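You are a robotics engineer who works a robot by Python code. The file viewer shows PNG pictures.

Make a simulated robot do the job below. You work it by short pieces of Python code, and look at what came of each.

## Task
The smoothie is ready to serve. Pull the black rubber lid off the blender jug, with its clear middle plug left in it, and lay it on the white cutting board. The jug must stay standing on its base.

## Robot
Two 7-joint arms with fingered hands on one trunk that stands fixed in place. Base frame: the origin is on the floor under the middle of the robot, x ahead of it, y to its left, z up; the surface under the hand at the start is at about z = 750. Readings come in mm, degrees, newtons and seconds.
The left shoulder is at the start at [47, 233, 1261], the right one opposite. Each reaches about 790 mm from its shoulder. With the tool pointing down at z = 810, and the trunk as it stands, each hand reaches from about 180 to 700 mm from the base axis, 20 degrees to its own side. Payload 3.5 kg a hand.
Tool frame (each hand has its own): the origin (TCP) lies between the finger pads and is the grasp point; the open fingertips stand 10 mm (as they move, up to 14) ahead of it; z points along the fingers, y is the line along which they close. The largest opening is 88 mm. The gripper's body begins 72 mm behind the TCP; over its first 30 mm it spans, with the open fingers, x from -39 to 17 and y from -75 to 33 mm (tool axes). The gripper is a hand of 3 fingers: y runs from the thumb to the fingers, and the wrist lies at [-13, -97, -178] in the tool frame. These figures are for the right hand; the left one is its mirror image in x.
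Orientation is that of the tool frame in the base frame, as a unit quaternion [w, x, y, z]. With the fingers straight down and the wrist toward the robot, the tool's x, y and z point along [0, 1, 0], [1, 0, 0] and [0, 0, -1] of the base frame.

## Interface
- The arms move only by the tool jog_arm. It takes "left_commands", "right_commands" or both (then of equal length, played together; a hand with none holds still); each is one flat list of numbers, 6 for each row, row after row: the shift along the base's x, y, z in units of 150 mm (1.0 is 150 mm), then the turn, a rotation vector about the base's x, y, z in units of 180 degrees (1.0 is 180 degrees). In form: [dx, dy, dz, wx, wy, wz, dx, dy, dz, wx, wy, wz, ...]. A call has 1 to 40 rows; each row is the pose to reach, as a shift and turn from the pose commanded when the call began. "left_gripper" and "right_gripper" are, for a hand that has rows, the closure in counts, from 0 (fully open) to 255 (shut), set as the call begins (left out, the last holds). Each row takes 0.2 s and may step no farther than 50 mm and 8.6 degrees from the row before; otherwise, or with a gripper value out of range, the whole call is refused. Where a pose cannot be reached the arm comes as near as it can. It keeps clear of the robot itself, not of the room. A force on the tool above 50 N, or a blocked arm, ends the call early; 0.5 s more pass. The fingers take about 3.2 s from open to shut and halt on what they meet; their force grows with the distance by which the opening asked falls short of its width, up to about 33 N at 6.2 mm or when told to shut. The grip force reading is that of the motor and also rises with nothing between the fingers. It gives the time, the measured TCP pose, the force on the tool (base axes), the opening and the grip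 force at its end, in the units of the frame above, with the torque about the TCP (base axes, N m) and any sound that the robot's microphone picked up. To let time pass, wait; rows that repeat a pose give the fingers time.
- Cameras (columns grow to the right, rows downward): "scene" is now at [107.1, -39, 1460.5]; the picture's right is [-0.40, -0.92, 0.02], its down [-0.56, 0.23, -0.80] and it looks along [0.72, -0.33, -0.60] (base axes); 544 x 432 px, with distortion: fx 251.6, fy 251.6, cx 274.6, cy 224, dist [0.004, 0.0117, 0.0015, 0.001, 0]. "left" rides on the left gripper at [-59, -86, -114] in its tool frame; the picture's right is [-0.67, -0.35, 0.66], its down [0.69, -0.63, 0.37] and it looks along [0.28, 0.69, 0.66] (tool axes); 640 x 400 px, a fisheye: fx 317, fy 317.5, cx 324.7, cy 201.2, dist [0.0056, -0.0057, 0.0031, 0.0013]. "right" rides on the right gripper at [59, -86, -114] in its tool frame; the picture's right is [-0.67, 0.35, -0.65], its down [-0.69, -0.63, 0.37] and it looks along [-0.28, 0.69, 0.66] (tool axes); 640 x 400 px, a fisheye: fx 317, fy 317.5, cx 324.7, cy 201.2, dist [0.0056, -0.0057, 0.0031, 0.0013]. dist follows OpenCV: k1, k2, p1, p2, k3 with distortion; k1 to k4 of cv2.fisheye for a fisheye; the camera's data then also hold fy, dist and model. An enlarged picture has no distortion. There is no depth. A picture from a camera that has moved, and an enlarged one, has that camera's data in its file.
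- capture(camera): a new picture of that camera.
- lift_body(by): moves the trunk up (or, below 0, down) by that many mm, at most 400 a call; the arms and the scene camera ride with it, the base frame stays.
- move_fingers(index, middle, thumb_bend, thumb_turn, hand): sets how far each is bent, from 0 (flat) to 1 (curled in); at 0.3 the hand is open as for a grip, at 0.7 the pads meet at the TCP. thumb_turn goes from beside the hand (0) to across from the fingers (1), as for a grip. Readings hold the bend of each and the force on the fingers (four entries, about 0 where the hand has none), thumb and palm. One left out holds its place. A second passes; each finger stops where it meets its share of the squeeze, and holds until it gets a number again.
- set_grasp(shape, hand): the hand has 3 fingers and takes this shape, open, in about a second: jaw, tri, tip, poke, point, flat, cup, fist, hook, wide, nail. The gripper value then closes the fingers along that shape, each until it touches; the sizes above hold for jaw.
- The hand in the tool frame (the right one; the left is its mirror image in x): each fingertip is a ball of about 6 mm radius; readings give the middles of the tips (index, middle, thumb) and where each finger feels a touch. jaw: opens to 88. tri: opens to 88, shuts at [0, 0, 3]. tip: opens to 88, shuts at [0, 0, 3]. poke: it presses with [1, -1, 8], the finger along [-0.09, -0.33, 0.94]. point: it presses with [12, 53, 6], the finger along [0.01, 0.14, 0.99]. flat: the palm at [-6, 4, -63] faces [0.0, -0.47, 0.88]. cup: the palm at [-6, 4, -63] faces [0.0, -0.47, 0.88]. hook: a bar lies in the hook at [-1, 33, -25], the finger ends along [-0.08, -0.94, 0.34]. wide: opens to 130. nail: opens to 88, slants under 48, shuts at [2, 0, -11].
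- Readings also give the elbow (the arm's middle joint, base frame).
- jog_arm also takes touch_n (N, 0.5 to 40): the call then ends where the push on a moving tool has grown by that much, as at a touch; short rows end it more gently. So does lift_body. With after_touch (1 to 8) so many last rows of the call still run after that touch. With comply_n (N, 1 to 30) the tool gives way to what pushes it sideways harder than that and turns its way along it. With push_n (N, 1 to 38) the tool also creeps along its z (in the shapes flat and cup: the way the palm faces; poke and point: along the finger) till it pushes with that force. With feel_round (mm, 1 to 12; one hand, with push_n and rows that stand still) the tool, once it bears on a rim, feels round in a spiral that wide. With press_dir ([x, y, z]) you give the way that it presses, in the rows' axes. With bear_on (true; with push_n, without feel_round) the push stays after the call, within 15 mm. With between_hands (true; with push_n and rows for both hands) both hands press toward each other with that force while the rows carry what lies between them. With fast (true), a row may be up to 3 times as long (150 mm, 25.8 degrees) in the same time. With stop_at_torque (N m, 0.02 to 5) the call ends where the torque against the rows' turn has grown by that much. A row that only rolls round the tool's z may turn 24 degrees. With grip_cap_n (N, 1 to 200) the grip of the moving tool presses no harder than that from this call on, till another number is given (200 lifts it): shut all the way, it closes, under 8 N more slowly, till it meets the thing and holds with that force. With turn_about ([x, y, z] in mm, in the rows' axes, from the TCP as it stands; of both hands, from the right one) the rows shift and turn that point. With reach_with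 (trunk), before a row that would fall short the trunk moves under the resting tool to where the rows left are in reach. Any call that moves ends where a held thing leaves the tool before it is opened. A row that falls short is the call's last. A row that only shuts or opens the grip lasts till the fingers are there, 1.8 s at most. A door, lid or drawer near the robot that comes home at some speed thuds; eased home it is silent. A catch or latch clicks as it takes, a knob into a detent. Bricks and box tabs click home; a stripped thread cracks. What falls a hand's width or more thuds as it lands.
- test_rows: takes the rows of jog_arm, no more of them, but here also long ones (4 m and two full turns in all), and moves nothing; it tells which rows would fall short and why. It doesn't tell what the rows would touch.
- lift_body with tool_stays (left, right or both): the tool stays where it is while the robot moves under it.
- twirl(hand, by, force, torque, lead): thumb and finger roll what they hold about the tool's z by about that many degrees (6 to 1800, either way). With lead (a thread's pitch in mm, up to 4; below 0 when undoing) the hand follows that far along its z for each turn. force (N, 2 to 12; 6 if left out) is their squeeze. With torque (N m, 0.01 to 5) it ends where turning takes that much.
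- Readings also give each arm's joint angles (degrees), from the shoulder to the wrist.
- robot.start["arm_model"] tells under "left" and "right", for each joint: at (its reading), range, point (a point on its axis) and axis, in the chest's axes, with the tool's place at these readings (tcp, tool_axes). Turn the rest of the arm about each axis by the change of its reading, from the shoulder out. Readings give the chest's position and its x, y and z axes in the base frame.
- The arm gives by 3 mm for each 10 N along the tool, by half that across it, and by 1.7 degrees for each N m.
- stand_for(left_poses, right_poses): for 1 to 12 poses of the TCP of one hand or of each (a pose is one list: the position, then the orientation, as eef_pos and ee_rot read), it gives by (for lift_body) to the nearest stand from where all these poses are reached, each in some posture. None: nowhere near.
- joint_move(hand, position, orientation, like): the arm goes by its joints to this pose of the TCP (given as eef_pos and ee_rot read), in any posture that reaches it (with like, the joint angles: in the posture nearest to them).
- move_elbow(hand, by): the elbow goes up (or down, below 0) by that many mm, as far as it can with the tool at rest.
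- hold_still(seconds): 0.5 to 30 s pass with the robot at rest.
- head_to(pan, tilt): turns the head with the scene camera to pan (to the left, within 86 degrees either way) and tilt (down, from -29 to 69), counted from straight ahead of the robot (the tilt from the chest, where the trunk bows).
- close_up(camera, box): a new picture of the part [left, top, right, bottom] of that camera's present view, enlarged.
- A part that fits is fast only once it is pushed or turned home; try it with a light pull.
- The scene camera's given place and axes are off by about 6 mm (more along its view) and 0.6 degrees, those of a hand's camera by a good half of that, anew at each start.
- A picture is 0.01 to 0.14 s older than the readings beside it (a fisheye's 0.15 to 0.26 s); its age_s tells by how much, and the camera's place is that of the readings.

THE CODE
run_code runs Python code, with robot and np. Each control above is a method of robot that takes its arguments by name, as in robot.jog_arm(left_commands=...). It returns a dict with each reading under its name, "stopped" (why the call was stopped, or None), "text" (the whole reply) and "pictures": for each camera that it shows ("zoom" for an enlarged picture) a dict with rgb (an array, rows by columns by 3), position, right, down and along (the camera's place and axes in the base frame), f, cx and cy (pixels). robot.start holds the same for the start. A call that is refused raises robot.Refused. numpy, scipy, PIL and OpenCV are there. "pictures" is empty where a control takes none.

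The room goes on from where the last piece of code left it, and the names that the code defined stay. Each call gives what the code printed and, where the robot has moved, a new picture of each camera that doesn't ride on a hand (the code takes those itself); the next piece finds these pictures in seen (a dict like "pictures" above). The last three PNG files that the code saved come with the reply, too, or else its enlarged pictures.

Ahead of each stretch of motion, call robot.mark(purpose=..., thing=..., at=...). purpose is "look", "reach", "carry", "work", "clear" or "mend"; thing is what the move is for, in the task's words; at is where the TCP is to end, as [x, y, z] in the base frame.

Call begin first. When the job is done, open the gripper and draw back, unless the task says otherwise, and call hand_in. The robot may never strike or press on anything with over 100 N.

Request:
begin()

```text
The code runs in /workdir/runs/start0.
time: 0.0
left_eef_pos: [536.8, 65.6, 1287.3]
left_ee_rot: [0.0, 0.707, 0.707, -0.001]
left_wrist_force: [-0.1, 0.0, -0.6]
left_ft_torque: [-0.02, 0.04, 0.06]
left_width: 87.4
left_grip_force: 0.0
left_shape: jaw
left_bend: [0.3, 0.3, 0.3, 0.97]
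left_finger forces: [0.1, 0.0, 0.0, 0.0, 0.1, 0.0]
left_fingertips: [[-4.7, 49.3, 2.5], [8.7, 50.4, 2.8], [-0.2, -49.8, 0.8]]
left_joint angles: [103.8, 44.2, -58.5, 86.6, 111.2, -116.7, 101.1]
left_elbow: [320.5, 319.6, 1359.8]
right_eef_pos: [411.9, -313.3, 1373.9]
right_ee_rot: [-0.001, 0.706, 0.708, 0.0]
right_wrist_force: [0.2, 0.3, -0.3]
right_ft_torque: [0.0, -0.01, -0.02]
right_width: 87.7
right_grip_force: 0.0
right_shape: jaw
right_bend: [0.3, 0.3, 0.3, 0.97]
right_finger forces: [0.0, 0.1, 0.0, 0.0, 0.0, 0.0]
right_fingertips: [[5.4, 49.6, 1.6], [-9.0, 49.6, 2.5], [-0.4, -50.2, 0.5]]
right_joint angles: [98.2, 88.4, -42.6, 104.0, 139.9, -126.1, 86.1]
right_elbow: [165.0, -487.4, 1372.6]
trunk travel left (down, up): [-315.0, 140.0]
chest position: [-11.7, -1.7, 1239.8]
chest axes: [[0.9984, 0.0001, -0.0558], [0.0, 1.0, 0.001], [0.0558, -0.001, 0.9984]]
head pan, tilt: [-23.8, 34.2]
at 0 s; pictures: scene
```

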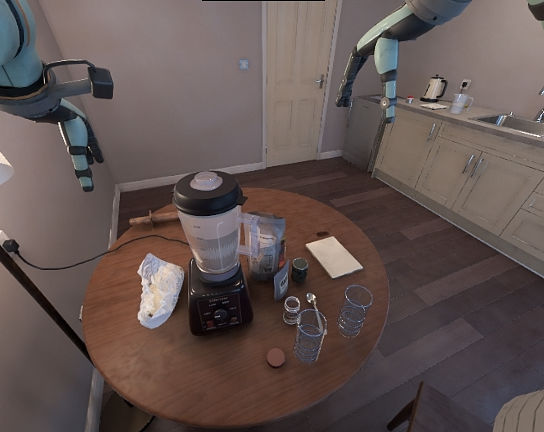

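```python
from PIL import Image
import cv2, json
print(robot.start.keys())
print({k:v for k,v in robot.start['pictures']['scene'].items() if k!='rgb'})
print(robot.start['arm_model'])
z=robot.close_up(camera='scene',box=[140,150,320,350])
print(z['text'])
Image.fromarray(z['pictures']['zoom']['rgb']).save('z1.png')
z1=z['pictures']['zoom']
print({k:v for k,v in z1.items() if k!='rgb'}, z1['rgb'].shape)
l=robot.capture(camera='left'); r=robot.capture(camera='right')
L0=l['pictures']['left']; R0=r['pictures']['right']
Image.fromarray(L0['rgb']).save('l0.png');Image.fromarray(R0['rgb']).save('r0.png')
print({k:v for k,v in L0.items() if k!='rgb'});print({k:v for k,v in R0.items() if k!='rgb'})
```

```text
dict_keys(['stopped', 'text', 'time', 'left_eef_pos', 'left_ee_rot', 'left_wrist_force', 'left_ft_torque', 'left_width', 'left_grip_force', 'left_shape', 'left_bend', 'left_finger forces', 'left_fingertips', 'left_joint angles', 'left_elbow', 'right_eef_pos', 'right_ee_rot', 'right_wrist_force', 'right_ft_torque', 'right_width', 'right_grip_force', 'right_shape', 'right_bend', 'right_finger forces', 'right_fingertips', 'right_joint angles', 'right_elbow', 'trunk travel left (down, up)', 'chest position', 'chest axes', 'head pan, tilt', 'pictures', 'arm_model'])
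{'position': array([ 107.1,  -39. , 1460.5]), 'right': array([-0.4021, -0.9153,  0.0216]), 'down': array([-0.5598,  0.2272, -0.7968]), 'along': array([ 0.7245, -0.3325, -0.6038]), 'f': 251.6, 'cx': 274.6, 'cy': 224.0, 'fy': 251.6, 'dist': array([0.004 , 0.0117, 0.0015, 0.001 , 0.    ]), 'model': 'radial', 'age_s': 0.092}
{'left': {'at': [103.82, 44.16, -58.48, 86.58, 111.23, -116.75, 101.12], 'range': [[-66.0, 170.0], [-23.0, 147.0], [-147.0, 147.0], [2.0, 144.0], [-164.0, 164.0], [-164.0, 164.0], [-172.0, 172.0]], 'point': [[36.8, 174.2, 0.9], [56.1, 234.3, 24.5], [134.2, 267.8, 55.1], [323.7, 319.8, 136.7], [375.7, 251.7, 179.7], [434.1, 80.8, 251.6], [469.7, 80.7, 209.6]], 'axis': [[0.0007, -0.9556, -0.2946], [-0.2412, -0.2861, 0.9273], [-0.8646, -0.3706, -0.3392], [0.436, -0.218, -0.8731], [-0.3008, 0.8791, -0.3697], [-0.9718, 0.166, -0.1677], [-0.6463, 0.0005, 0.7631]], 'slides': [False, False, False, False, False, False, False], 'tcp': [541.0, 67.9, 79.6], 'tool_axes': [[-0.0009, 1.0, -0.0015], [0.9984, 0.001, 0.0569], [0.0569, -0.0014, -0.9984]]}, 'right': {'at': [98.18, 88.41, -42.57, 103.96, 139.89, -126.12, 86.09], 'range': [[-66.0, 170.0], [-23.0, 147.0], [-147.0, 147.0], [2.0, 144.0], [-164.0, 164.0], [-164.0, 164.0], [-172.0, 172.0]], 'point': [[36.8, -171.8, 1.2], [56.4, -232.5, 23.1], [85.1, -312.9, 52.5], [167.3, -487.7, 141.8], [219.7, -449.8, 212.7], [304.3, -322.9, 333.3], [339.9, -322.9, 291.3]], 'axis': [[-0.0008, -0.9551, 0.2964], [0.1447, -0.2934, -0.945], [0.3177, -0.8907, 0.3252], [-0.788, -0.0572, 0.613], [0.4352, 0.6526, 0.6203], [0.9825, -0.0572, 0.1773], [0.6467, -0.0001, -0.7628]], 'slides': [False, False, False, False, False, False, False], 'tcp': [411.2, -310.3, 161.3], 'tool_axes': [[-0.0016, 1.0, -0.0015], [0.9984, 0.0017, 0.0574], [0.0574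, -0.0014, -0.9984]]}}
2.18 times; it has an f, cx and cy of its own
{'position': array([ 107.1,  -39. , 1460.5]), 'right': array([-0.4021, -0.9153,  0.0216]), 'down': array([-0.5598,  0.2272, -0.7968]), 'along': array([ 0.7245, -0.3325, -0.6038]), 'f': 548.7, 'cx': 369.2, 'cy': 161.4, 'age_s': 0.092} (435, 544, 3)
{'position': array([ 451.5,    6.1, 1399.7]), 'right': array([-0.3484, -0.6705, -0.655 ]), 'down': array([-0.6306,  0.6847, -0.3654]), 'along': array([ 0.6935,  0.2858, -0.6614]), 'f': 317.0, 'cx': 324.7, 'cy': 201.2, 'fy': 317.5, 'dist': array([ 0.0056, -0.0057,  0.0031,  0.0013]), 'model': 'fisheye', 'age_s': 0.177}
{'position': array([ 327.1, -253.8, 1489.3]), 'right': array([ 0.3496, -0.6699,  0.6549]), 'down': array([-0.6288, -0.686 , -0.3661]), 'along': array([ 0.6946, -0.2838, -0.6611]), 'f': 317.0, 'cx': 324.7, 'cy': 201.2, 'fy': 317.5, 'dist': array([ 0.0056, -0.0057,  0.0031,  0.0013]), 'model': 'fisheye', 'age_s': 0.193}
at 0 s; pictures: z1.png, l0.png, r0.png
```

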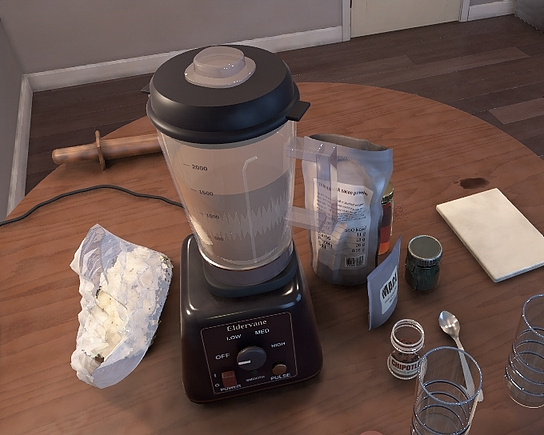

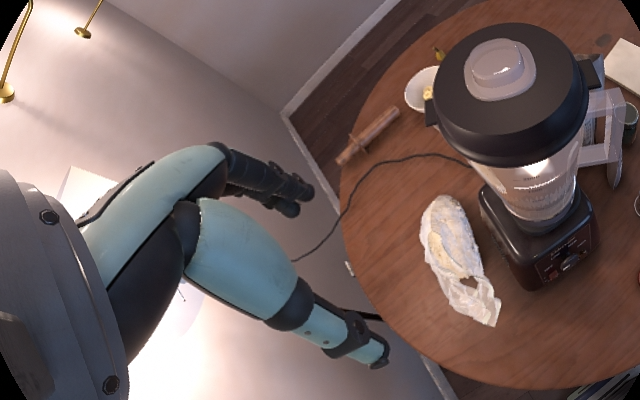

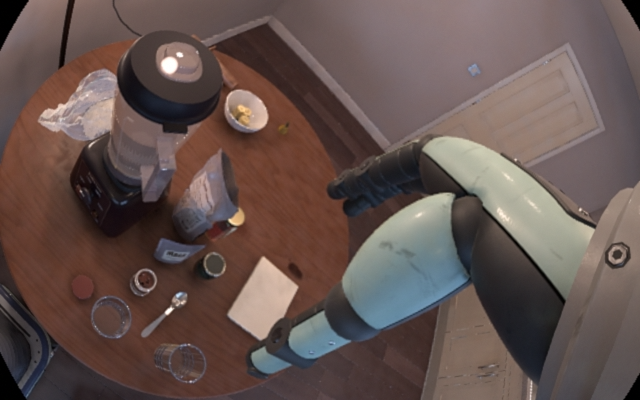

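```python
def zoom(cam,box,name):
    z=robot.close_up(camera=cam,box=box)
    p=z['pictures']['zoom']
    Image.fromarray(p['rgb']).save(name)
    print(name,z['text'],{k:(v.tolist() if hasattr(v,'tolist') else v) for k,v in p.items() if k!='rgb'},p['rgb'].shape)
    return p
ZS=zoom('scene',[160,160,270,250],'zs.png')
ZL=zoom('left',[400,0,640,200],'zl.png')
ZR=zoom('right',[70,15,270,215],'zr.png')
```

```text
zs.png 4.83 times; it has an f, cx and cy of its own {'position': [107.1, -39.0, 1460.5], 'right': [-0.4021, -0.9153, 0.0216], 'down': [-0.5598, 0.2272, -0.7968], 'along': [0.7245, -0.3325, -0.6038], 'f': 1215.4, 'cx': 559.8, 'cy': 309.5, 'age_s': 0.092} (435, 544, 3)
zl.png 0.94 times; it has an f, cx and cy of its own {'position': [451.5, 6.1, 1399.7], 'right': [-0.3484, -0.6705, -0.655], 'down': [-0.6306, 0.6847, -0.3654], 'along': [0.6935, 0.2858, -0.6614], 'f': 299.0, 'cx': -1.4, 'cy': 641.0, 'age_s': 0.177} (640, 640, 3)
zr.png 1.91 times; it has an f, cx and cy of its own {'position': [327.1, -253.8, 1489.3], 'right': [0.3496, -0.6699, 0.6549], 'down': [-0.6288, -0.686, -0.3661], 'along': [0.6946, -0.2838, -0.6611], 'f': 604.9, 'cx': 745.2, 'cy': 575.0, 'age_s': 0.193} (640, 640, 3)
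at 0 s; pictures: zs.png, zl.png, zr.png
```

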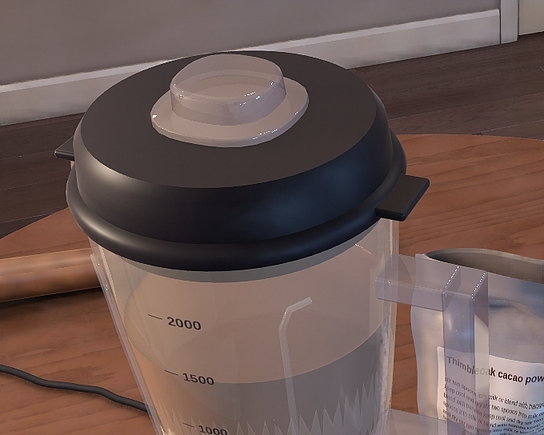

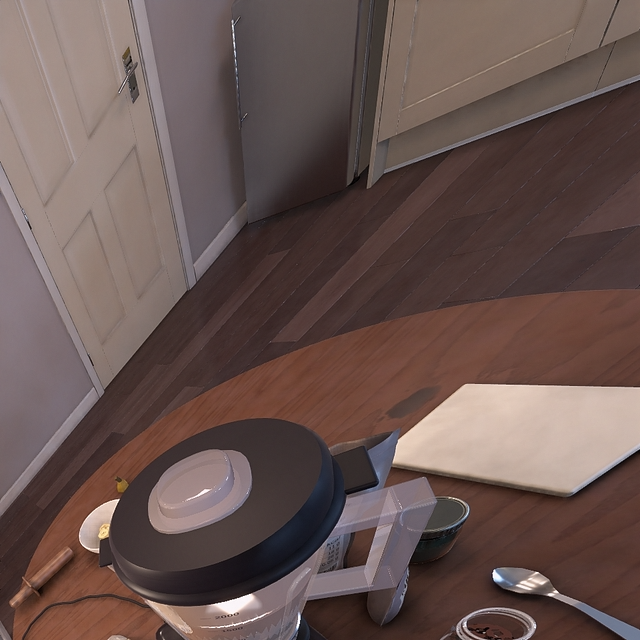

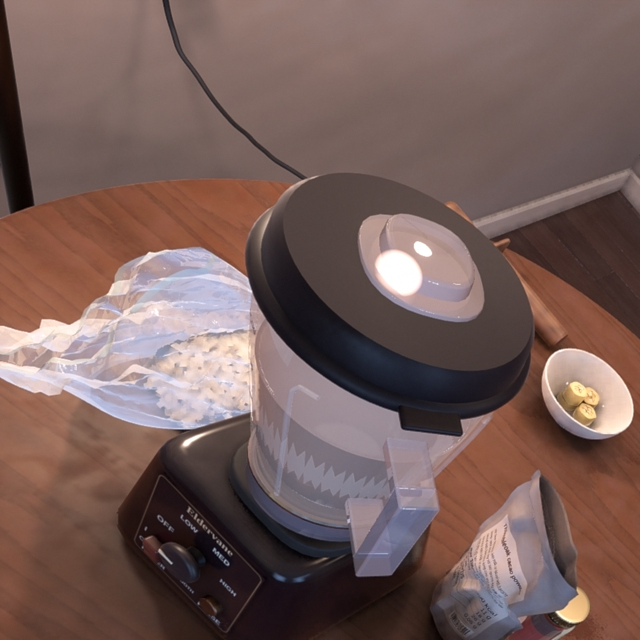

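```python
def ray(p,u,v):
    if 'dist' in p and p.get('model') is not None:
        K=np.array([[p['f'],0,p['cx']],[0,p.get('fy',p['f']),p['cy']],[0,0,1.]])
        pt=np.array([[[u,v]]],float)
        if p['model']=='fisheye': x,y=cv2.fisheye.undistortPoints(pt,K,np.array(p['dist'],float))[0,0]
        else: x,y=cv2.undistortPoints(pt,K,np.array(p['dist'],float))[0,0]
    else: x,y=(u-p['cx'])/p['f'],(v-p['cy'])/p['f']
    d=x*np.array(p['right'])+y*np.array(p['down'])+np.array(p['along'])
    return np.array(p['position'],float),d/np.linalg.norm(d)
def proj(p,X):
    X=np.atleast_2d(np.array(X,float))-np.array(p['position'])
    c=np.stack([X@np.array(p['right']),X@np.array(p['down']),X@np.array(p['along'])],1)
    if 'dist' in p and p.get('model') is not None:
        K=np.array([[p['f'],0,p['cx']],[0,p.get('fy',p['f']),p['cy']],[0,0,1.]])
        if p['model']=='fisheye': return cv2.fisheye.projectPoints(c.reshape(-1,1,3),np.zeros(3),np.zeros(3),K,np.array(p['dist'],float))[0].reshape(-1,2)
        return cv2.projectPoints(c,np.zeros(3),np.zeros(3),K,np.array(p['dist'],float))[0].reshape(-1,2)
    return np.stack([p['cx']+p['f']*c[:,0]/c[:,2],p['cy']+p['f']*c[:,1]/c[:,2]],1)
def tri(*obs):
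    A=np.zeros((3,3));b=np.zeros(3);rs=[]
    for p,u,v in obs:
        o,d=ray(p,u,v);M=np.eye(3)-np.outer(d,d);A+=M;b+=M@o;rs.append((o,M))
    X=np.linalg.solve(A,b)
    return X.round(1),[round(float(np.linalg.norm(M@(X-o))),1) for o,M in rs]
def onz(p,u,v,z):
    o,d=ray(p,u,v);return (o+d*(z-o[2])/d[2]).round(1)
S0=robot.start['pictures']['scene']
print('tab far',tri((ZS,429,179),(ZL,364,446),(ZR,461,432)))
print('tab near',tri((ZS,404,213),(ZL,378,482),(ZR,403,426)))
print('plug top',tri((ZS,227,77),(ZL,195,478),(ZR,430,250)))
def crop(p,box,s,name):
    im=Image.fromarray(p['rgb']).crop(box); im=im.resize((im.width*s,im.height*s),Image.BICUBIC); im.save(name)
ZS2=zoom('scene',[215,180,285,250],'a.png')
ZL2=zoom('left',[490,30,630,170],'b.png')
ZR2=zoom('right',[120,100,220,210],'c.png')
```

```text
tab far (array([ 580.4, -183.9, 1163. ]), [2.7, 2.4, 2.5])
tab near (array([ 555.6, -163.7, 1163.2]), [2.7, 2.7, 2.9])
plug top (array([ 620.3, -105.5, 1211.9]), [1.9, 1.3, 1.1])
a.png 6.21 times; it has an f, cx and cy of its own {'position': [107.1, -39.0, 1460.5], 'right': [-0.4021, -0.9153, 0.0216], 'down': [-0.5598, 0.2272, -0.7968], 'along': [0.7245, -0.3325, -0.6038], 'f': 1563.0, 'cx': 425.0, 'cy': 273.6, 'age_s': 0.092} (435, 544, 3)
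b.png 1.80 times; it has an f, cx and cy of its own {'position': [451.5, 6.1, 1399.7], 'right': [-0.3484, -0.6705, -0.655], 'down': [-0.6306, 0.6847, -0.3654], 'along': [0.6935, 0.2858, -0.6614], 'f': 569.6, 'cx': -328.2, 'cy': 621.8, 'age_s': 0.177} (640, 640, 3)
c.png 4.57 times; it has an f, cx and cy of its own {'position': [327.1, -253.8, 1489.3], 'right': [0.3496, -0.6699, 0.6549], 'down': [-0.6288, -0.686, -0.3661], 'along': [0.6946, -0.2838, -0.6611], 'f': 1448.4, 'cx': 1136.2, 'cy': 577.0, 'age_s': 0.193} (640, 640, 3)
at 0 s; pictures: a.png, b.png, c.png
```

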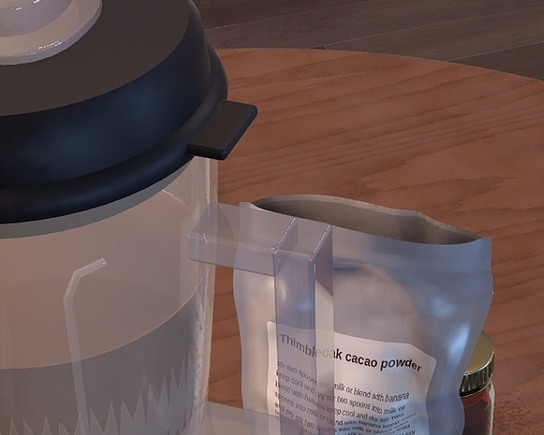

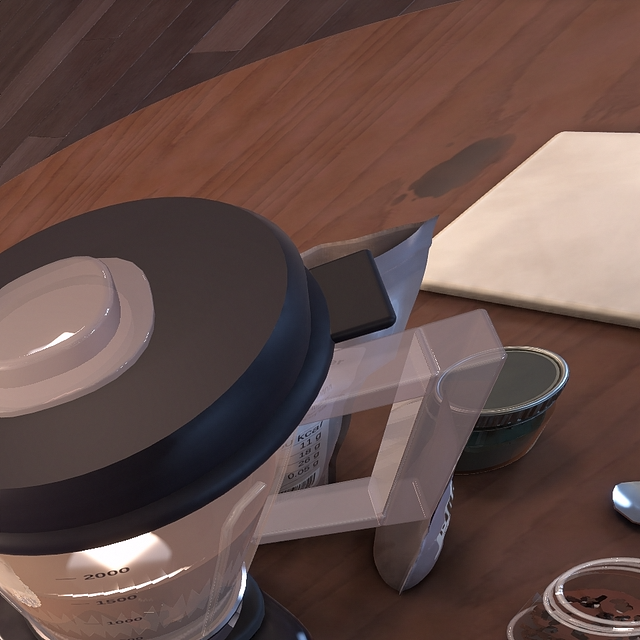

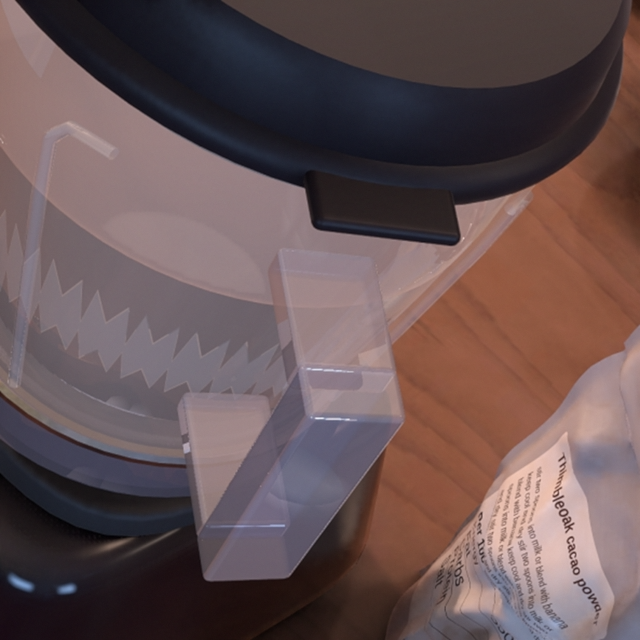

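```python
print('tab far',tri((ZS2,256,106),(ZL2,367,249),(ZR2,459,239)))
print('tab near',tri((ZS2,223,151),(ZL2,392,318),(ZR2,314,223)))
print('tab near inner',tri((ZS2,188,143),(ZL2,332,333),(ZR2,307,171)))
print('handle top outer far',tri((ZS2,331,225),(ZL2,485,309),(ZR2,403,420)))
print('handle top outer near',tri((ZS2,313,258),(ZL2,505,355),(ZR2,308,417)))
print('handle top inner near',tri((ZS2,190,233),(ZR2,277,251)))
print('handle bottom outer near',tri((ZL2,427,518),(ZR2,205,580)))
print('board',tri((S0,305,244),(R0,263,256)),tri((S0,332,237),(R0,298,287)),tri((S0,334,278),(R0,227,315)),onz(S0,363,267,760))
ZB=zoom('scene',[285,215,385,295],'zb.png')
ZBR=zoom('right',[190,230,320,360],'zbr.png')
ZL3=zoom('left',[415,15,560,175],'zl3.png')
```

```text
tab far (array([ 581.3, -184.6, 1162.1]), [2.0, 2.4, 2.6])
tab near (array([ 555.9, -163.6, 1162.6]), [2.3, 3.3, 3.5])
tab near inner (array([ 564.1, -153.5, 1164. ]), [2.3, 3.3, 3.3])
handle top outer far (array([ 557.9, -204.6, 1118.7]), [1.8, 2.6, 2.9])
handle top outer near (array([ 540.7, -190.4, 1119.1]), [2.3, 3.5, 3.8])
handle top inner near (array([ 562.9, -153.4, 1126.4]), [0.2, 0.2])
handle bottom outer near (array([ 541.6, -189.4, 1003.2]), [3.9, 3.9])
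board (array([ 758.3, -479.5,  773.6]), [1.9, 1.9]) (array([ 766.3, -621.9,  759.2]), [3.9, 3.9]) (array([ 559.7, -481.6,  778.2]), [0.6, 0.6]) [ 574.4 -627.2  760. ]
zb.png 5.44 times; it has an f, cx and cy of its own {'position': [107.1, -39.0, 1460.5], 'right': [-0.4021, -0.9153, 0.0216], 'down': [-0.5598, 0.2272, -0.7968], 'along': [0.7245, -0.3325, -0.6038], 'f': 1369.6, 'cx': -56.0, 'cy': 49.3, 'age_s': 0.092} (435, 544, 3)
zbr.png 4.08 times; it has an f, cx and cy of its own {'position': [327.1, -253.8, 1489.3], 'right': [0.3496, -0.6699, 0.6549], 'down': [-0.6288, -0.686, -0.3661], 'along': [0.6946, -0.2838, -0.6611], 'f': 1294.1, 'cx': 651.4, 'cy': -118.1, 'age_s': 0.193} (640, 640, 3)
zl3.png 2.57 times; it has an f, cx and cy of its own {'position': [451.5, 6.1, 1399.7], 'right': [-0.3484, -0.6705, -0.655], 'down': [-0.6306, 0.6847, -0.3654], 'along': [0.6935, 0.2858, -0.6614], 'f': 813.5, 'cx': -239.0, 'cy': 701.6, 'age_s': 0.177} (640, 640, 3)
at 0 s; pictures: zb.png, zbr.png, zl3.png
```

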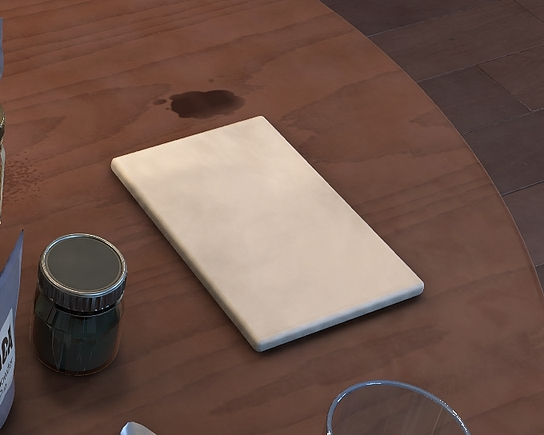

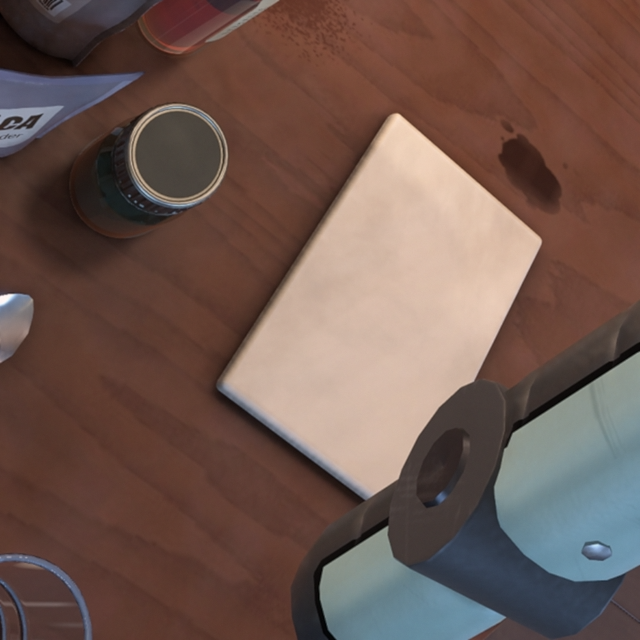

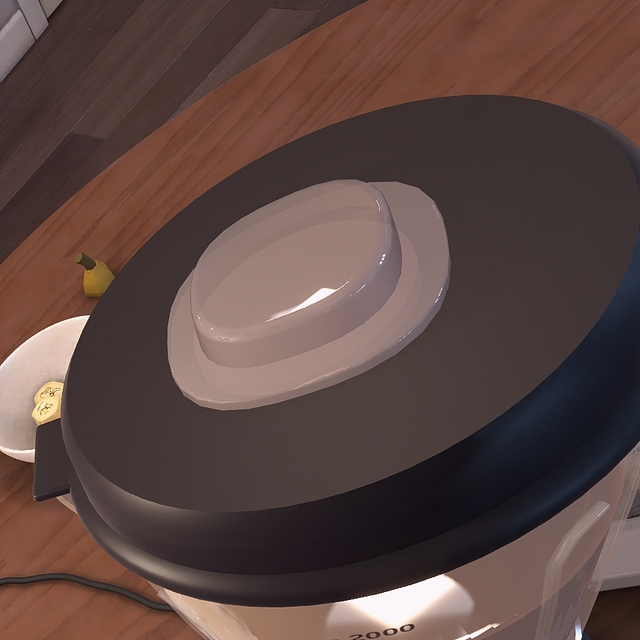

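```python
from scipy.optimize import least_squares
from scipy.spatial.transform import Rotation as Rot
top={'S':(ZS,[(81,130),(100,162),(150,183),(200,188),(260,183),(330,160),(377,110),(350,72),(300,55),(250,50),(130,75)]),
'L':(ZL3,[(66,400),(100,476),(200,511),(300,502),(400,468),(500,407),(600,300),(638,200),(600,125),(500,96),(400,104),(300,137),(200,197),(100,305)]),
'R':(ZR,[(283,228),(300,280),(350,327),(420,360),(480,369),(520,355),(534,320),(500,255),(440,205),(350,173),(300,187)])}
def res(x,keys):
    r=[]
    for k in keys:
        p,pts=top[k]
        for u,v in pts:
            o,d=ray(p,u,v);X=o+d*(x[2]-o[2])/d[2]
            r.append(np.hypot(X[0]-x[0],X[1]-x[1])-x[3])
    return r
for keys in ['SLR','LR','SL','SR']:
    s=least_squares(res,[620,-105,1195,70],args=(keys,));print(keys,s.x.round(1),np.std(s.fun).round(2))
print('board',tri((ZB,111,159),(ZBR,395,111)),tri((ZB,263,115),(ZBR,543,240)),tri((ZB,258,345),(ZBR,217,384)))
for z in (760,765,770):
    print(z,[onz(ZB,*q,z) for q in [(111,159),(263,115),(425,283),(258,345)]],[onz(ZBR,*q,z) for q in [(395,111),(543,240),(217,384)]],[onz(ZL,*q,z) for q in [(466,383),(570,492)]])
print('board L',tri((ZB,263,115),(ZBR,543,240),(ZL2,561,131)),tri((ZB,258,345),(ZBR,217,384),(ZL,570,491)))
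print('tab2',tri((ZS,55,151),(ZL3,33,496)))
```

```text
SLR [ 625.  -105.5 1191.4   65.7] 2.11
LR [ 625.1 -104.9 1191.5   65.5] 2.32
SL [ 630.4 -107.4 1188.2   66.3] 0.87
SR [ 619.  -106.  1194.4   65.5] 1.05
board (array([ 759.8, -481.6,  770.9]), [1.5, 1.5]) (array([ 761. , -620.3,  769.5]), [1.7, 1.7]) (array([ 561.5, -479.9,  773.6]), [1.9, 1.9])
760 [array([ 771.4, -487.7,  760. ]), array([ 771.3, -627.1,  760. ]), array([ 573.8, -627.6,  760. ]), array([ 571.9, -487.3,  760. ])] [array([ 765.2, -486.1,  760. ]), array([ 765.5, -626.4,  760. ]), array([ 564.7, -485.6,  760. ])] [array([ 775.1, -625.7,  760. ]), array([ 577.9, -487.9,  760. ])]
765 [array([ 766.7, -484.5,  765. ]), array([ 766.6, -622.9,  765. ]), array([ 570.4, -623.4,  765. ]), array([ 568.5, -484.1,  765. ])] [array([ 762.2, -484.5,  765. ]), array([ 762.5, -623.8,  765. ]), array([ 563.1, -484. ,  765. ])] [array([ 772.6, -620.8,  765. ]), array([ 576.9, -484. ,  765. ])]
770 [array([ 761.9, -481.2,  770. ]), array([ 761.8, -618.7,  770. ]), array([ 567.1, -619.2,  770. ]), array([ 565.2, -480.9,  770. ])] [array([ 759.2, -482.9,  770. ]), array([ 759.5, -621.3,  770. ]), array([ 561.4, -482.4,  770. ])] [array([ 770. , -615.8,  770. ]), array([ 575.9, -480.2,  770. ])]
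board L (array([ 775. , -630.8,  753.6]), [1.8, 4.8, 3.2]) (array([ 572.9, -488.6,  757.1]), [0.7, 7.1, 6.4])
tab2 (array([ 674.9,  -28. , 1160.8]), [0.4, 0.4])
at 0 s; pictures: none, as the robot has not moved
```

```python
H1=zoom('scene',[310,0,480,136],'h1.png')
H2=zoom('scene',[0,40,190,200],'h2.png')
G=zoom('scene',[230,200,430,380],'g.png')
```

```text
h1.png 3.22 times; it has an f, cx and cy of its own {'position': [107.1, -39.0, 1460.5], 'right': [-0.4021, -0.9153, 0.0216], 'down': [-0.5598, 0.2272, -0.7968], 'along': [0.7245, -0.3325, -0.6038], 'f': 811.3, 'cx': -111.8, 'cy': 716.9, 'age_s': 0.092} (435, 544, 3)
h2.png 2.73 times; it has an f, cx and cy of its own {'position': [107.1, -39.0, 1460.5], 'right': [-0.4021, -0.9153, 0.0216], 'down': [-0.5598, 0.2272, -0.7968], 'along': [0.7245, -0.3325, -0.6038], 'f': 686.9, 'cx': 755.7, 'cy': 500.7, 'age_s': 0.092} (435, 544, 3)
g.png 2.43 times; it has an f, cx and cy of its own {'position': [107.1, -39.0, 1460.5], 'right': [-0.4021, -0.9153, 0.0216], 'down': [-0.5598, 0.2272, -0.7968], 'along': [0.7245, -0.3325, -0.6038], 'f': 611.4, 'cx': 138.2, 'cy': 58.3, 'age_s': 0.092} (435, 544, 3)
at 0 s; pictures: h1.png, h2.png, g.png
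```

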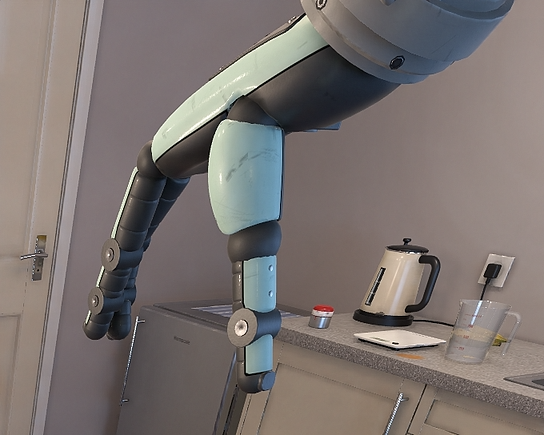

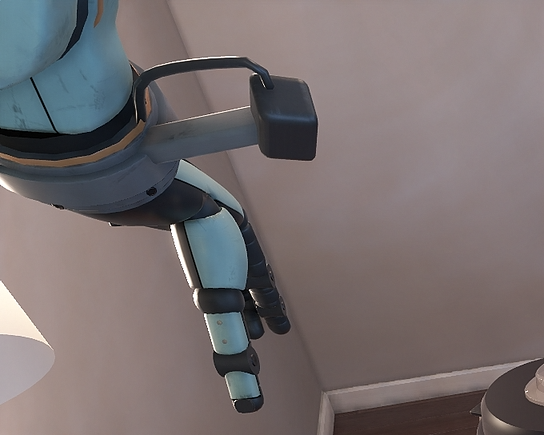

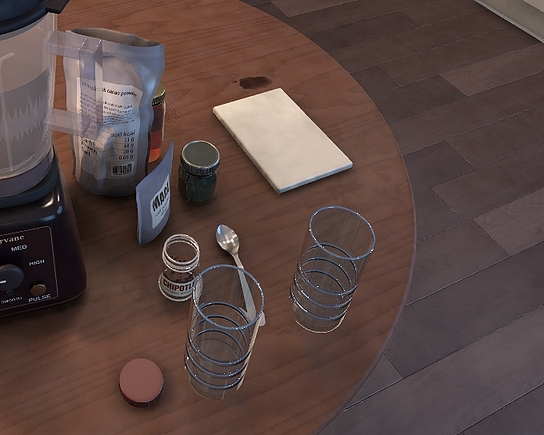

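```python
def Rq(q): return Rot.from_quat([q[1],q[2],q[3],q[0]])
def qR(R):
    q=R.as_quat();return [float(q[3]),float(q[0]),float(q[1]),float(q[2])]
st=robot.start
Rr=Rq(st['right_ee_rot']).as_matrix();pr=np.array(st['right_eef_pos'])
print('tips proj',proj(H1,[pr+Rr@np.array(t) for t in st['right_fingertips']]).round(0))
def toolplane(p,u,v,x=0):
    o,d=ray(p,u,v);o=Rr.T@(o-pr);d=Rr.T@d
    return (o+d*(x-o[0])/d[0]).round(0)
for n,u,v,x in [('thumb tip',257,381,0),('thumb ip',254,325,0),('thumb mcp',255,243,0),('thumb base',250,115,0),('idx tip',95,328,5),('idx dip',103,300,5),('idx pip',121,253,5),('idx mcp',152,160,5)]:
    print(n,toolplane(H1,u,v,x))
for n,a,b in [('thumb tip',(257,381),(262,362)),('thumb ip',(254,325),(298,339)),('thumb mcp',(255,243),(350,311)),('thumb base',(250,115),(462,225)),('idx mcp',(152,160),(425,163)),('idx tip',(95,328),(337,189))]:
    X,e=tri((H1,*a),(R0,*b));print(n,(Rr.T@(X-pr)).round(0),e)
print('glass2 top',tri((G,342,233),(R0,187,363)),'bottom',onz(G,318,311,752))
print('glass1 top',tri((G,228,297),(R0,111,317)),'bottom',onz(G,212,375,752))
print('green jar top',tri((ZB,83,263),(ZBR,177,155)))
print('bag top corner',tri((G,164,43),(R0,238,205)), tri((G,64,27),(R0,221,149)))
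print('table edge',[onz(G,*q,750) for q in [(250,3),(340,60),(395,130),(414,210),(408,290),(375,370),(325,430)]])
```

```text
tips proj [[ 95. 333.]
 [118. 333.]
 [252. 382.]]
thumb tip [  0. -53.  -1.]
thumb ip [  0. -44. -19.]
thumb mcp [  0. -33. -46.]
thumb base [  0. -15. -86.]
idx tip [ 5. 50. -0.]
idx dip [  5.  48. -13.]
idx pip [  5.  40. -34.]
idx mcp [  5.  30. -70.]
thumb tip [  1. -55.  -1.] [0.6, 0.6]
thumb ip [  1. -45. -20.] [0.0, 0.0]
thumb mcp [  6. -39. -47.] [0.1, 0.1]
thumb base [ 10. -24. -86.] [0.8, 0.8]
idx mcp [ 11.  20. -69.] [1.5, 1.5]
idx tip [ 7. 49. -1.] [0.8, 0.8]
glass2 top (array([ 392.9, -420.5,  912.3]), [0.8, 0.8]) bottom [ 393.7 -427.2  752. ]
glass1 top (array([ 374.5, -266.4,  913.8]), [0.8, 0.8]) bottom [ 376.8 -266.3  752. ]
green jar top (array([ 617. , -374.4,  838.1]), [1.7, 1.7])
bag top corner (array([ 638.4, -312.2, 1035. ]), [4.2, 4.2]) (array([ 708.9, -216.4, 1033.3]), [3.1, 3.1])
table edge [array([1051.6, -739.6,  750. ]), array([ 807.3, -791.1,  750. ]), array([ 613. , -751.7,  750. ]), array([ 469.8, -657.3,  750. ]), array([ 372.6, -554.5,  750. ]), array([ 308.1, -444.1,  750. ]), array([ 278.8, -350.4,  750. ])]
at 0 s; pictures: none, as the robot has not moved
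```

```python
def adj(p,e):
    q=dict(p);Rm=Rot.from_rotvec(np.radians(e[3:6])).as_matrix()
    q['position']=np.array(p['position'])+e[:3]
    for k in('right','down','along'): q[k]=Rm@np.array(p[k])
    return q
pts=[ # (obs), known z
([('S',ZS2,256,106),('L',ZL2,367,249),('R',ZR2,459,239)],None),
([('S',ZS2,223,151),('L',ZL2,392,318),('R',ZR2,314,223)],None),
([('S',ZS2,188,143),('L',ZL2,332,333),('R',ZR2,307,171)],None),
([('S',ZS2,331,225),('L',ZL2,485,309),('R',ZR2,403,420)],None),
([('S',ZS2,313,258),('L',ZL2,505,355),('R',ZR2,308,417)],None),
([('L',ZL2,427,518),('R',ZR2,205,580)],None),
([('S',ZB,111,159),('R',ZBR,395,111)],762),
([('S',ZB,263,115),('R',ZBR,543,240),('L',ZL2,561,131)],762),
([('S',ZB,258,345),('R',ZBR,217,384),('L',ZL,570,491)],762),
([('S',ZS,55,151),('L',ZL3,33,496)],None),
([('S',ZB,83,263),('R',ZBR,177,155),('L',ZL2,501,381)],None),
([('S',ZS2,274,249),('L',ZL2,439,372),('R',ZR2,301,368)],None),
([('S',ZS2,296,217),('L',ZL2,418,327),('R',ZR2,394,371)],None),
([('L',ZL2,368,478),('R',ZR2,199,528)],None),
]
def unpack(x): return {'S':x[0:6],'L':x[6:12],'R':x[12:18]},x[18:22],x[22:].reshape(-1,3)
def bres(x):
    E,c,P=unpack(x);r=[]
    for k,sg in(('S',1),('L',.55),('R',.55)): r+=list(E[k][:3]/(4*sg))+list(E[k][3:]/(.4*sg))
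    for (obs,z),X in zip(pts,P):
        for k,p,u,v in obs:
            o,d=ray(adj(p,E[k]),u,v);r+=list(np.cross(d,X-o)/np.linalg.norm(X-o)/0.001)
        if z: r.append((X[2]-z)/5)
    for k in 'SLR':
        p,pp=top[k];p=adj(p,E[k])
        for u,v in pp:
            o,d=ray(p,u,v);X=o+d*(c[2]-o[2])/d[2];r.append((np.hypot(X[0]-c[0],X[1]-c[1])-c[3])/1.0)
    return np.array(r)
x0=np.r_[np.zeros(18),625,-105,1191,66,np.concatenate([tri(*[(p,u,v) for k,p,u,v in o])[0] for o,z in pts])]
s=least_squares(bres,x0);E,cfit,P=unpack(s.x)
print({k:v.round(2) for k,v in E.items()},cfit.round(1),np.std(s.fun));print(P.round(1))
C=cfit[:3].copy();m=(P[0]+P[1])/2;U=np.r_[(m-C)[:2],0];print('tab r',np.linalg.norm(U));U/=np.linalg.norm(U);T=np.cross([0,0,1],U);print(U,T)
for X in P: print(round((X-C)@U,1),round((X-C)@T,1),round(X[2],1))
from PIL import ImageDraw
def overlay(p,curves,name,s=2):
    im=Image.fromarray(np.clip((p['rgb']/255.)**0.7*255,0,255).astype('uint8'));im=im.resize((im.width*s,im.height*s),Image.BICUBIC);d=ImageDraw.Draw(im)
    for cv,col in curves:
        for u,v in proj(p,cv): d.ellipse([(u+.5)*s-1.5,(v+.5)*s-1.5,(u+.5)*s+.5,(v+.5)*s+.5],fill=col)
    im.save(name)
def circ(c,r,z,n=90):
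    a=np.linspace(0,2*np.pi,n);return np.c_[c[0]+r*np.cos(a),c[1]+r*np.sin(a),np.full(n,z)]
cv=[(circ(C,cfit[3],C[2]),'red'),(circ(C,76,C[2]-29),'lime'),(circ(C,72,C[2]-23),'yellow')]
overlay(adj(ZS,E['S']),cv,'o1.png');overlay(adj(ZR,E['R']),cv,'o2.png');overlay(adj(ZL3,E['L']),cv,'o3.png')
```

```text
{'S': array([-1.13, -1.4 ,  1.2 , -0.29,  0.12,  0.39]), 'L': array([-2.84,  2.45,  7.21, -0.08,  0.51,  0.21]), 'R': array([ 3.18, -2.02, -7.46,  0.09, -0.76, -0.54])} [ 631.4 -107.8 1187.5   67.3] 2.1972412432808697
[[ 584.  -187.9 1161.1]
 [ 558.6 -166.8 1161.3]
 [ 567.3 -156.6 1162.3]
 [ 559.3 -207.4 1118.8]
 [ 542.2 -193.1 1119.1]
 [ 542.5 -192.1 1005.1]
 [ 775.2 -490.5  759. ]
 [ 772.8 -628.8  760.6]
 [ 571.6 -486.5  765.8]
 [ 677.2  -26.2 1158.2]
 [ 625.8 -379.2  830.3]
 [ 551.4 -182.2 1119.1]
 [ 569.3 -196.5 1118.5]
 [ 557.8 -185.  1024.3]]
tab r 91.88254983909218
[-0.65412925 -0.75638279  0.        ] [ 0.75638279 -0.65412925  0.        ]
91.6 16.5 1161.1
92.2 -16.5 1161.3
78.9 -16.5 1162.3
122.4 10.7 1118.8
122.8 -11.6 1119.1
121.9 -12.1 1005.1
195.4 359.1 759.0
301.5 447.8 760.6
325.5 202.5 765.8
-91.8 -18.7 1158.2
208.9 173.3 830.3
108.6 -11.8 1119.1
107.7 11.1 1118.5
106.5 -5.1 1024.3
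at 0 s; pictures: o1.png, o2.png, o3.png
```

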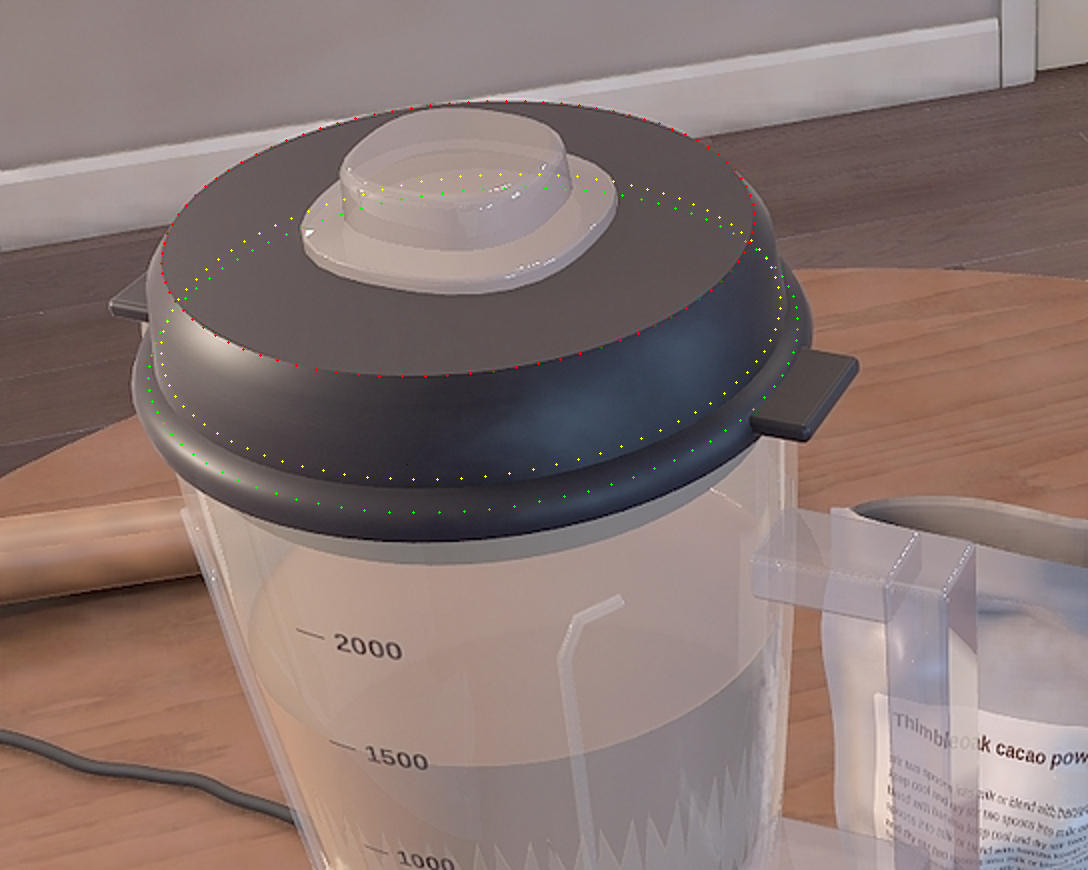

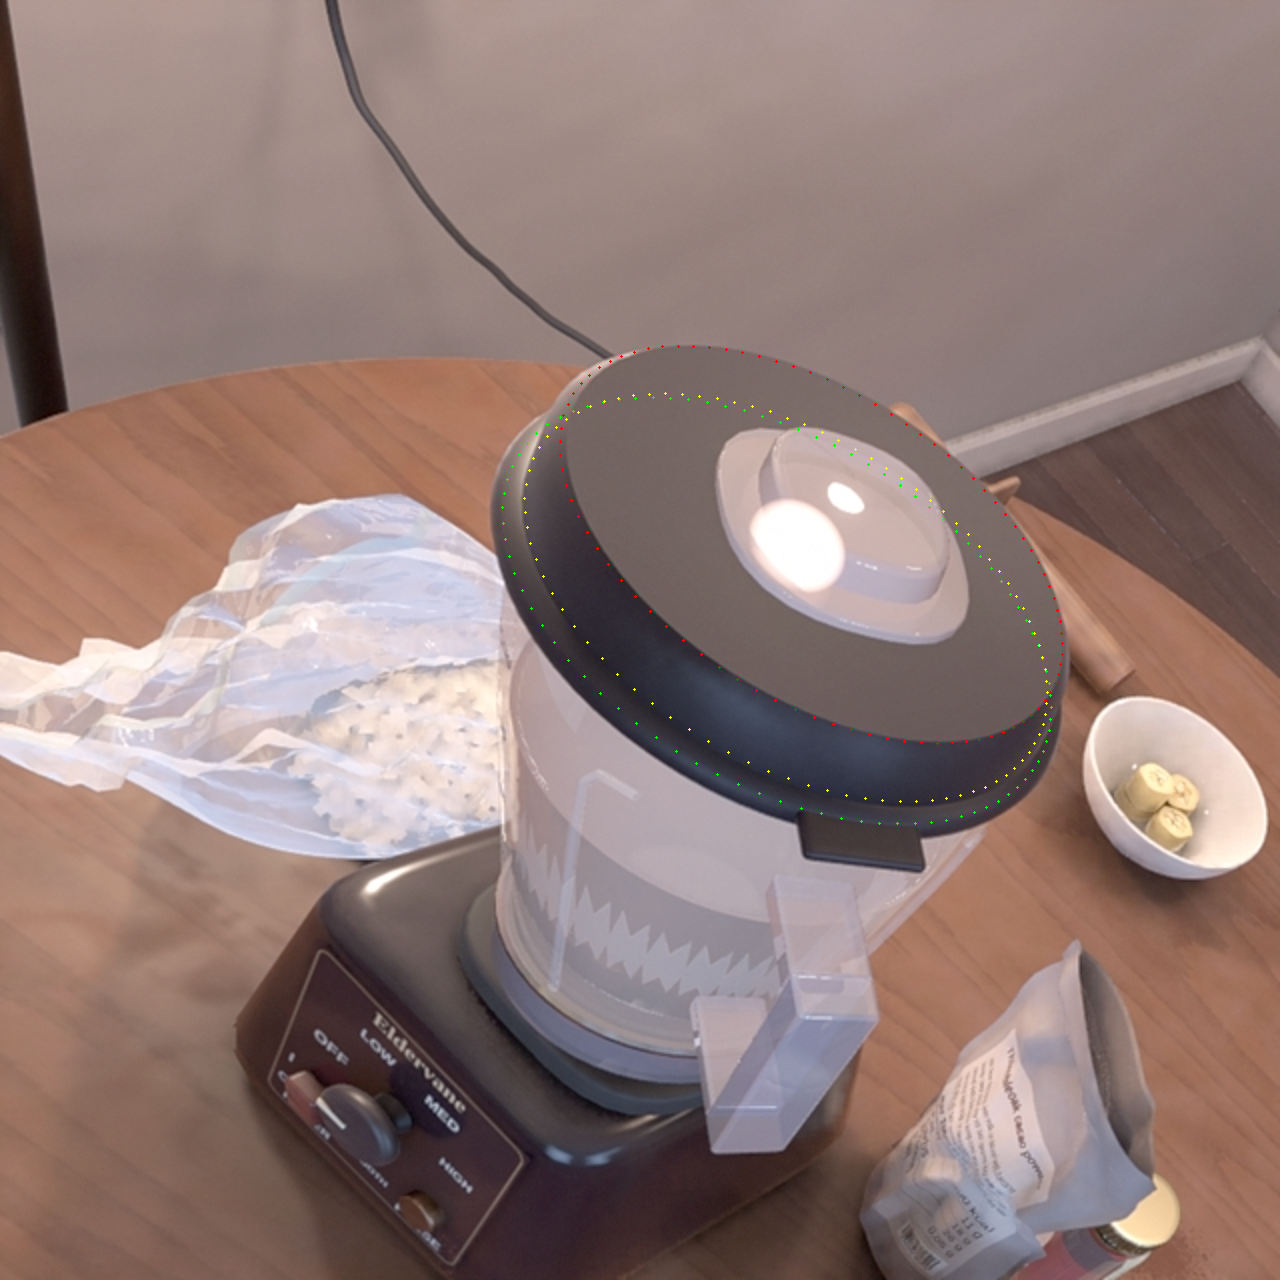

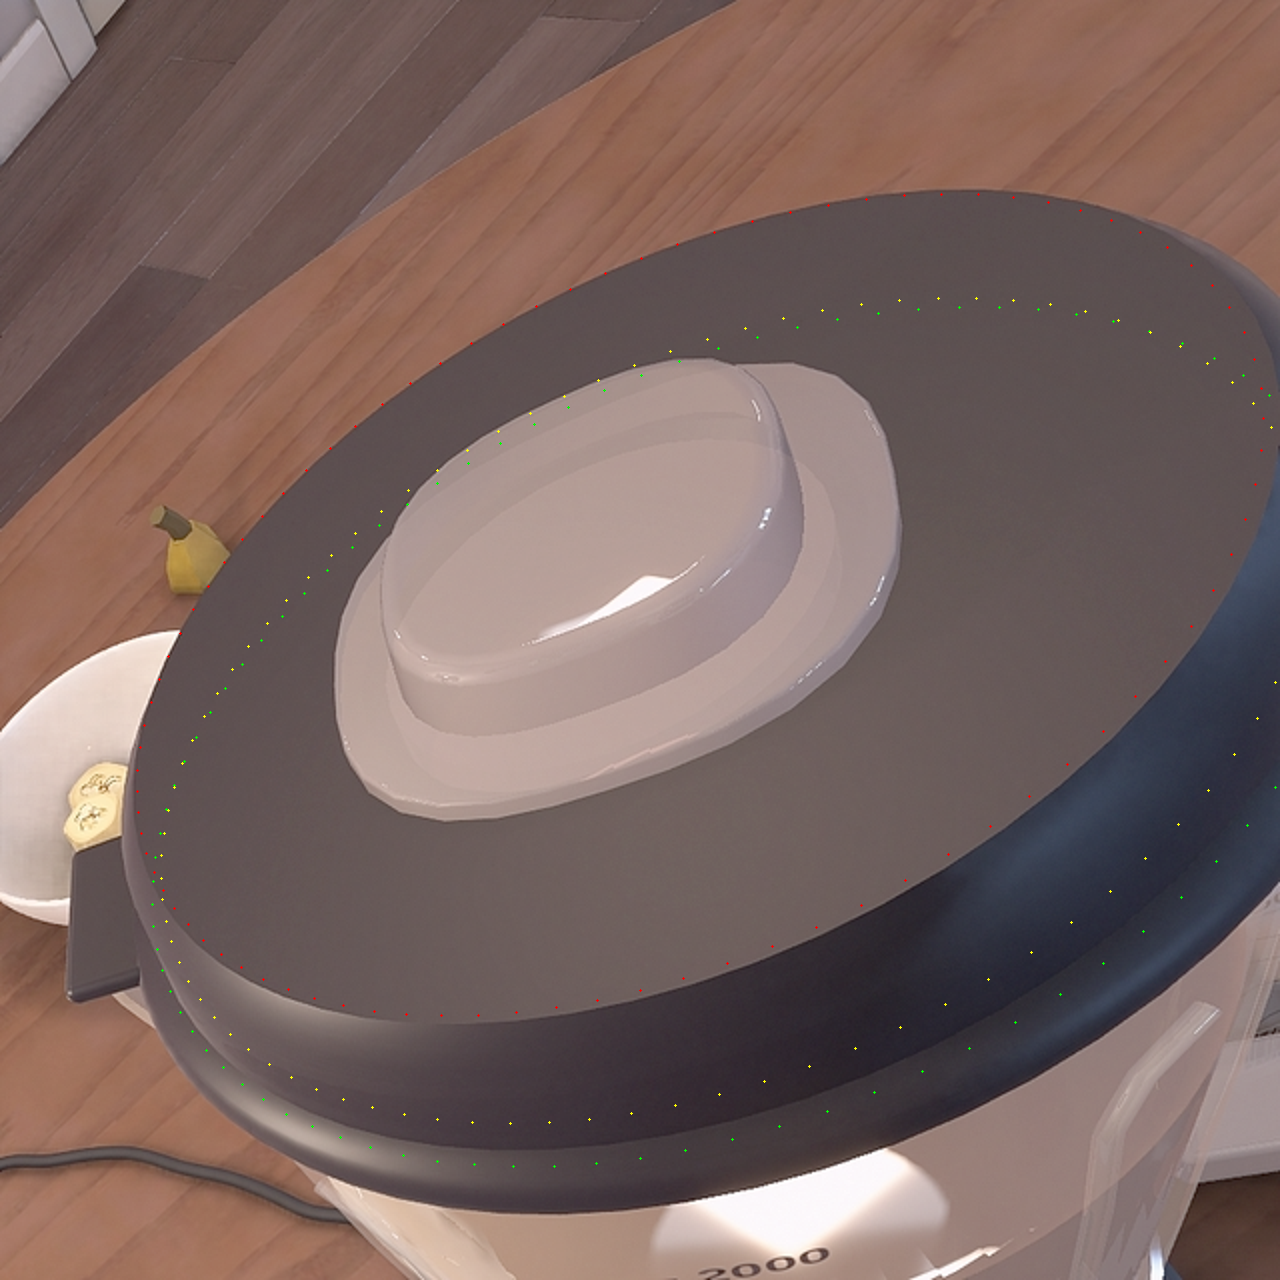

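```python
pts=pts[:13]
f2=lambda L:[(u/2-.25,v/2-.25) for u,v in L]
top={'S':(ZS,f2([(162,260),(185,315),(250,355),(400,376),(520,366),(650,322),(735,262),(755,215),(700,145),(600,110),(500,101),(350,118),(250,160)])),
'L':(ZL3,f2([(133,800),(160,900),(280,995),(450,1024),(620,1003),(800,940),(1000,822),(1180,640),(1200,252),(1000,191),(800,208),(600,276),(400,395),(200,611)])),
'R':(ZR,f2([(566,450),(600,555),(700,657),(840,724),(950,742),(1030,718),(1065,650),(1000,512),(880,406),(700,346),(610,368)]))}
x0=np.r_[np.zeros(18),625,-105,1191,66,np.concatenate([tri(*[(p,u,v) for k,p,u,v in o])[0] for o,z in pts])]
s=least_squares(bres,x0,loss='soft_l1',f_scale=1.5);E,cfit,P=unpack(s.x)
print({k:v.round(2) for k,v in E.items()},cfit.round(1),np.std(s.fun));print(P.round(1));print(s.fun.round(1))
C=cfit[:3].copy();m=(P[0]+P[1])/2;U=np.r_[(m-C)[:2],0];print('tab r',np.linalg.norm(U));U/=np.linalg.norm(U);T=np.cross([0,0,1],U);print(U,T)
for X in P: print(round((X-C)@U,1),round((X-C)@T,1),round(X[2],1))
# silhouette rays as curves in (r,z)
import matplotlib
```

```text
{'S': array([ 0.67,  1.92,  0.6 , -0.11,  0.08, -0.05]), 'L': array([-4.31,  0.67,  2.84,  0.02,  0.03, -0.14]), 'R': array([ 3.55, -1.31, -2.73, -0.06, -0.18,  0.05])} [ 624.8 -106.4 1191.3   66. ] 0.602314584241247
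[[ 580.2 -185.6 1163.3]
 [ 555.2 -164.6 1163.3]
 [ 563.6 -154.5 1164.8]
 [ 556.5 -205.3 1120.3]
 [ 539.7 -191.  1120.5]
 [ 540.5 -190.7 1005.6]
 [ 769.3 -486.8  762. ]
 [ 770.2 -626.9  761. ]
 [ 571.  -487.   761.8]
 [ 670.8  -27.6 1163. ]
 [ 624.1 -378.   830. ]
 [ 548.6 -180.2 1120.9]
 [ 566.2 -194.3 1120.4]]
[ 0.2  0.5  0.2 -0.3  0.2 -0.1 -2.   0.3  1.3  0.1  0.1 -0.7  1.6 -0.6
 -1.2 -0.3 -0.8  0.2 -0.1 -0.  -0.2 -0.3 -0.6  0.3  0.1  0.9  0.3  0.3
  0.3  0.3  0.1  0.6 -0.4 -0.  -1.2 -0.4 -0.  -0.7  0.3  0.5  0.8 -0.3
 -0.3 -0.7 -0.5 -0.2 -0.  -0.2 -0.4 -0.8  0.5  0.2  1.5  0.3  0.5 -0.3
  0.7  0.   0.4 -0.2 -0.5 -0.2 -0.3  0.   0.  -0.  -0.  -0.  -0.   0.
 -0.   0.  -0.   0.  -0.   0.   0.1  0.   0.1  0.1  0.2 -0.  -0.3 -0.2
  0.1 -0.2 -0.4 -0.5  0.1 -0.9 -1.7  0.3  2.   1.9 -1.1 -0.   0.1  0.
  0.1 -0.1 -0.  -0.  -0.1  0.7 -0.5  0.7  0.3  0.3 -0.6 -0.7  0.3 -0.2
  0.8 -0.6 -0.2 -0.3  0.1  0.5 -0.1  0.3  0.3 -0.   0.4 -0.4 -0.5  0.2
 -0.1  0.8  0.1 -0.1  0.4  1.  -0.  -0.  -1.3 -0.   0.7 -0.6 -0.5  0.1
  1.3 -0.8  0.1  0.1 -0.1 -0.  -0.  -0.4 -0.7 -1.1  0.5  0.2  0.3  0.1
 -0.3 -1.4 -0.3  0.9  1.1 -0.7 -0.1  0.7  1.2 -1.7  0.5  0.8 -0.3]
tab r 89.36235627235878
[-0.63934285 -0.76892179  0.        ] [ 0.76892179 -0.63934285  0.        ]
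89.5 16.3 1163.3
89.3 -16.3 1163.3
76.2 -16.3 1164.8
119.7 10.7 1120.3
119.6 -11.3 1120.5
118.8 -10.9 1005.6
200.2 354.3 762.0
307.3 444.5 761.0
327.1 202.0 761.8
-89.9 -15.1 1163.0
209.3 173.1 830.0
105.5 -11.4 1120.9
105.1 11.2 1120.4
Traceback (most recent call last):
  File "code9", line 13, in <module>
    import matplotlib
ModuleNotFoundError: No module named 'matplotlib'
at 0 s; pictures: none, as the robot has not moved
```

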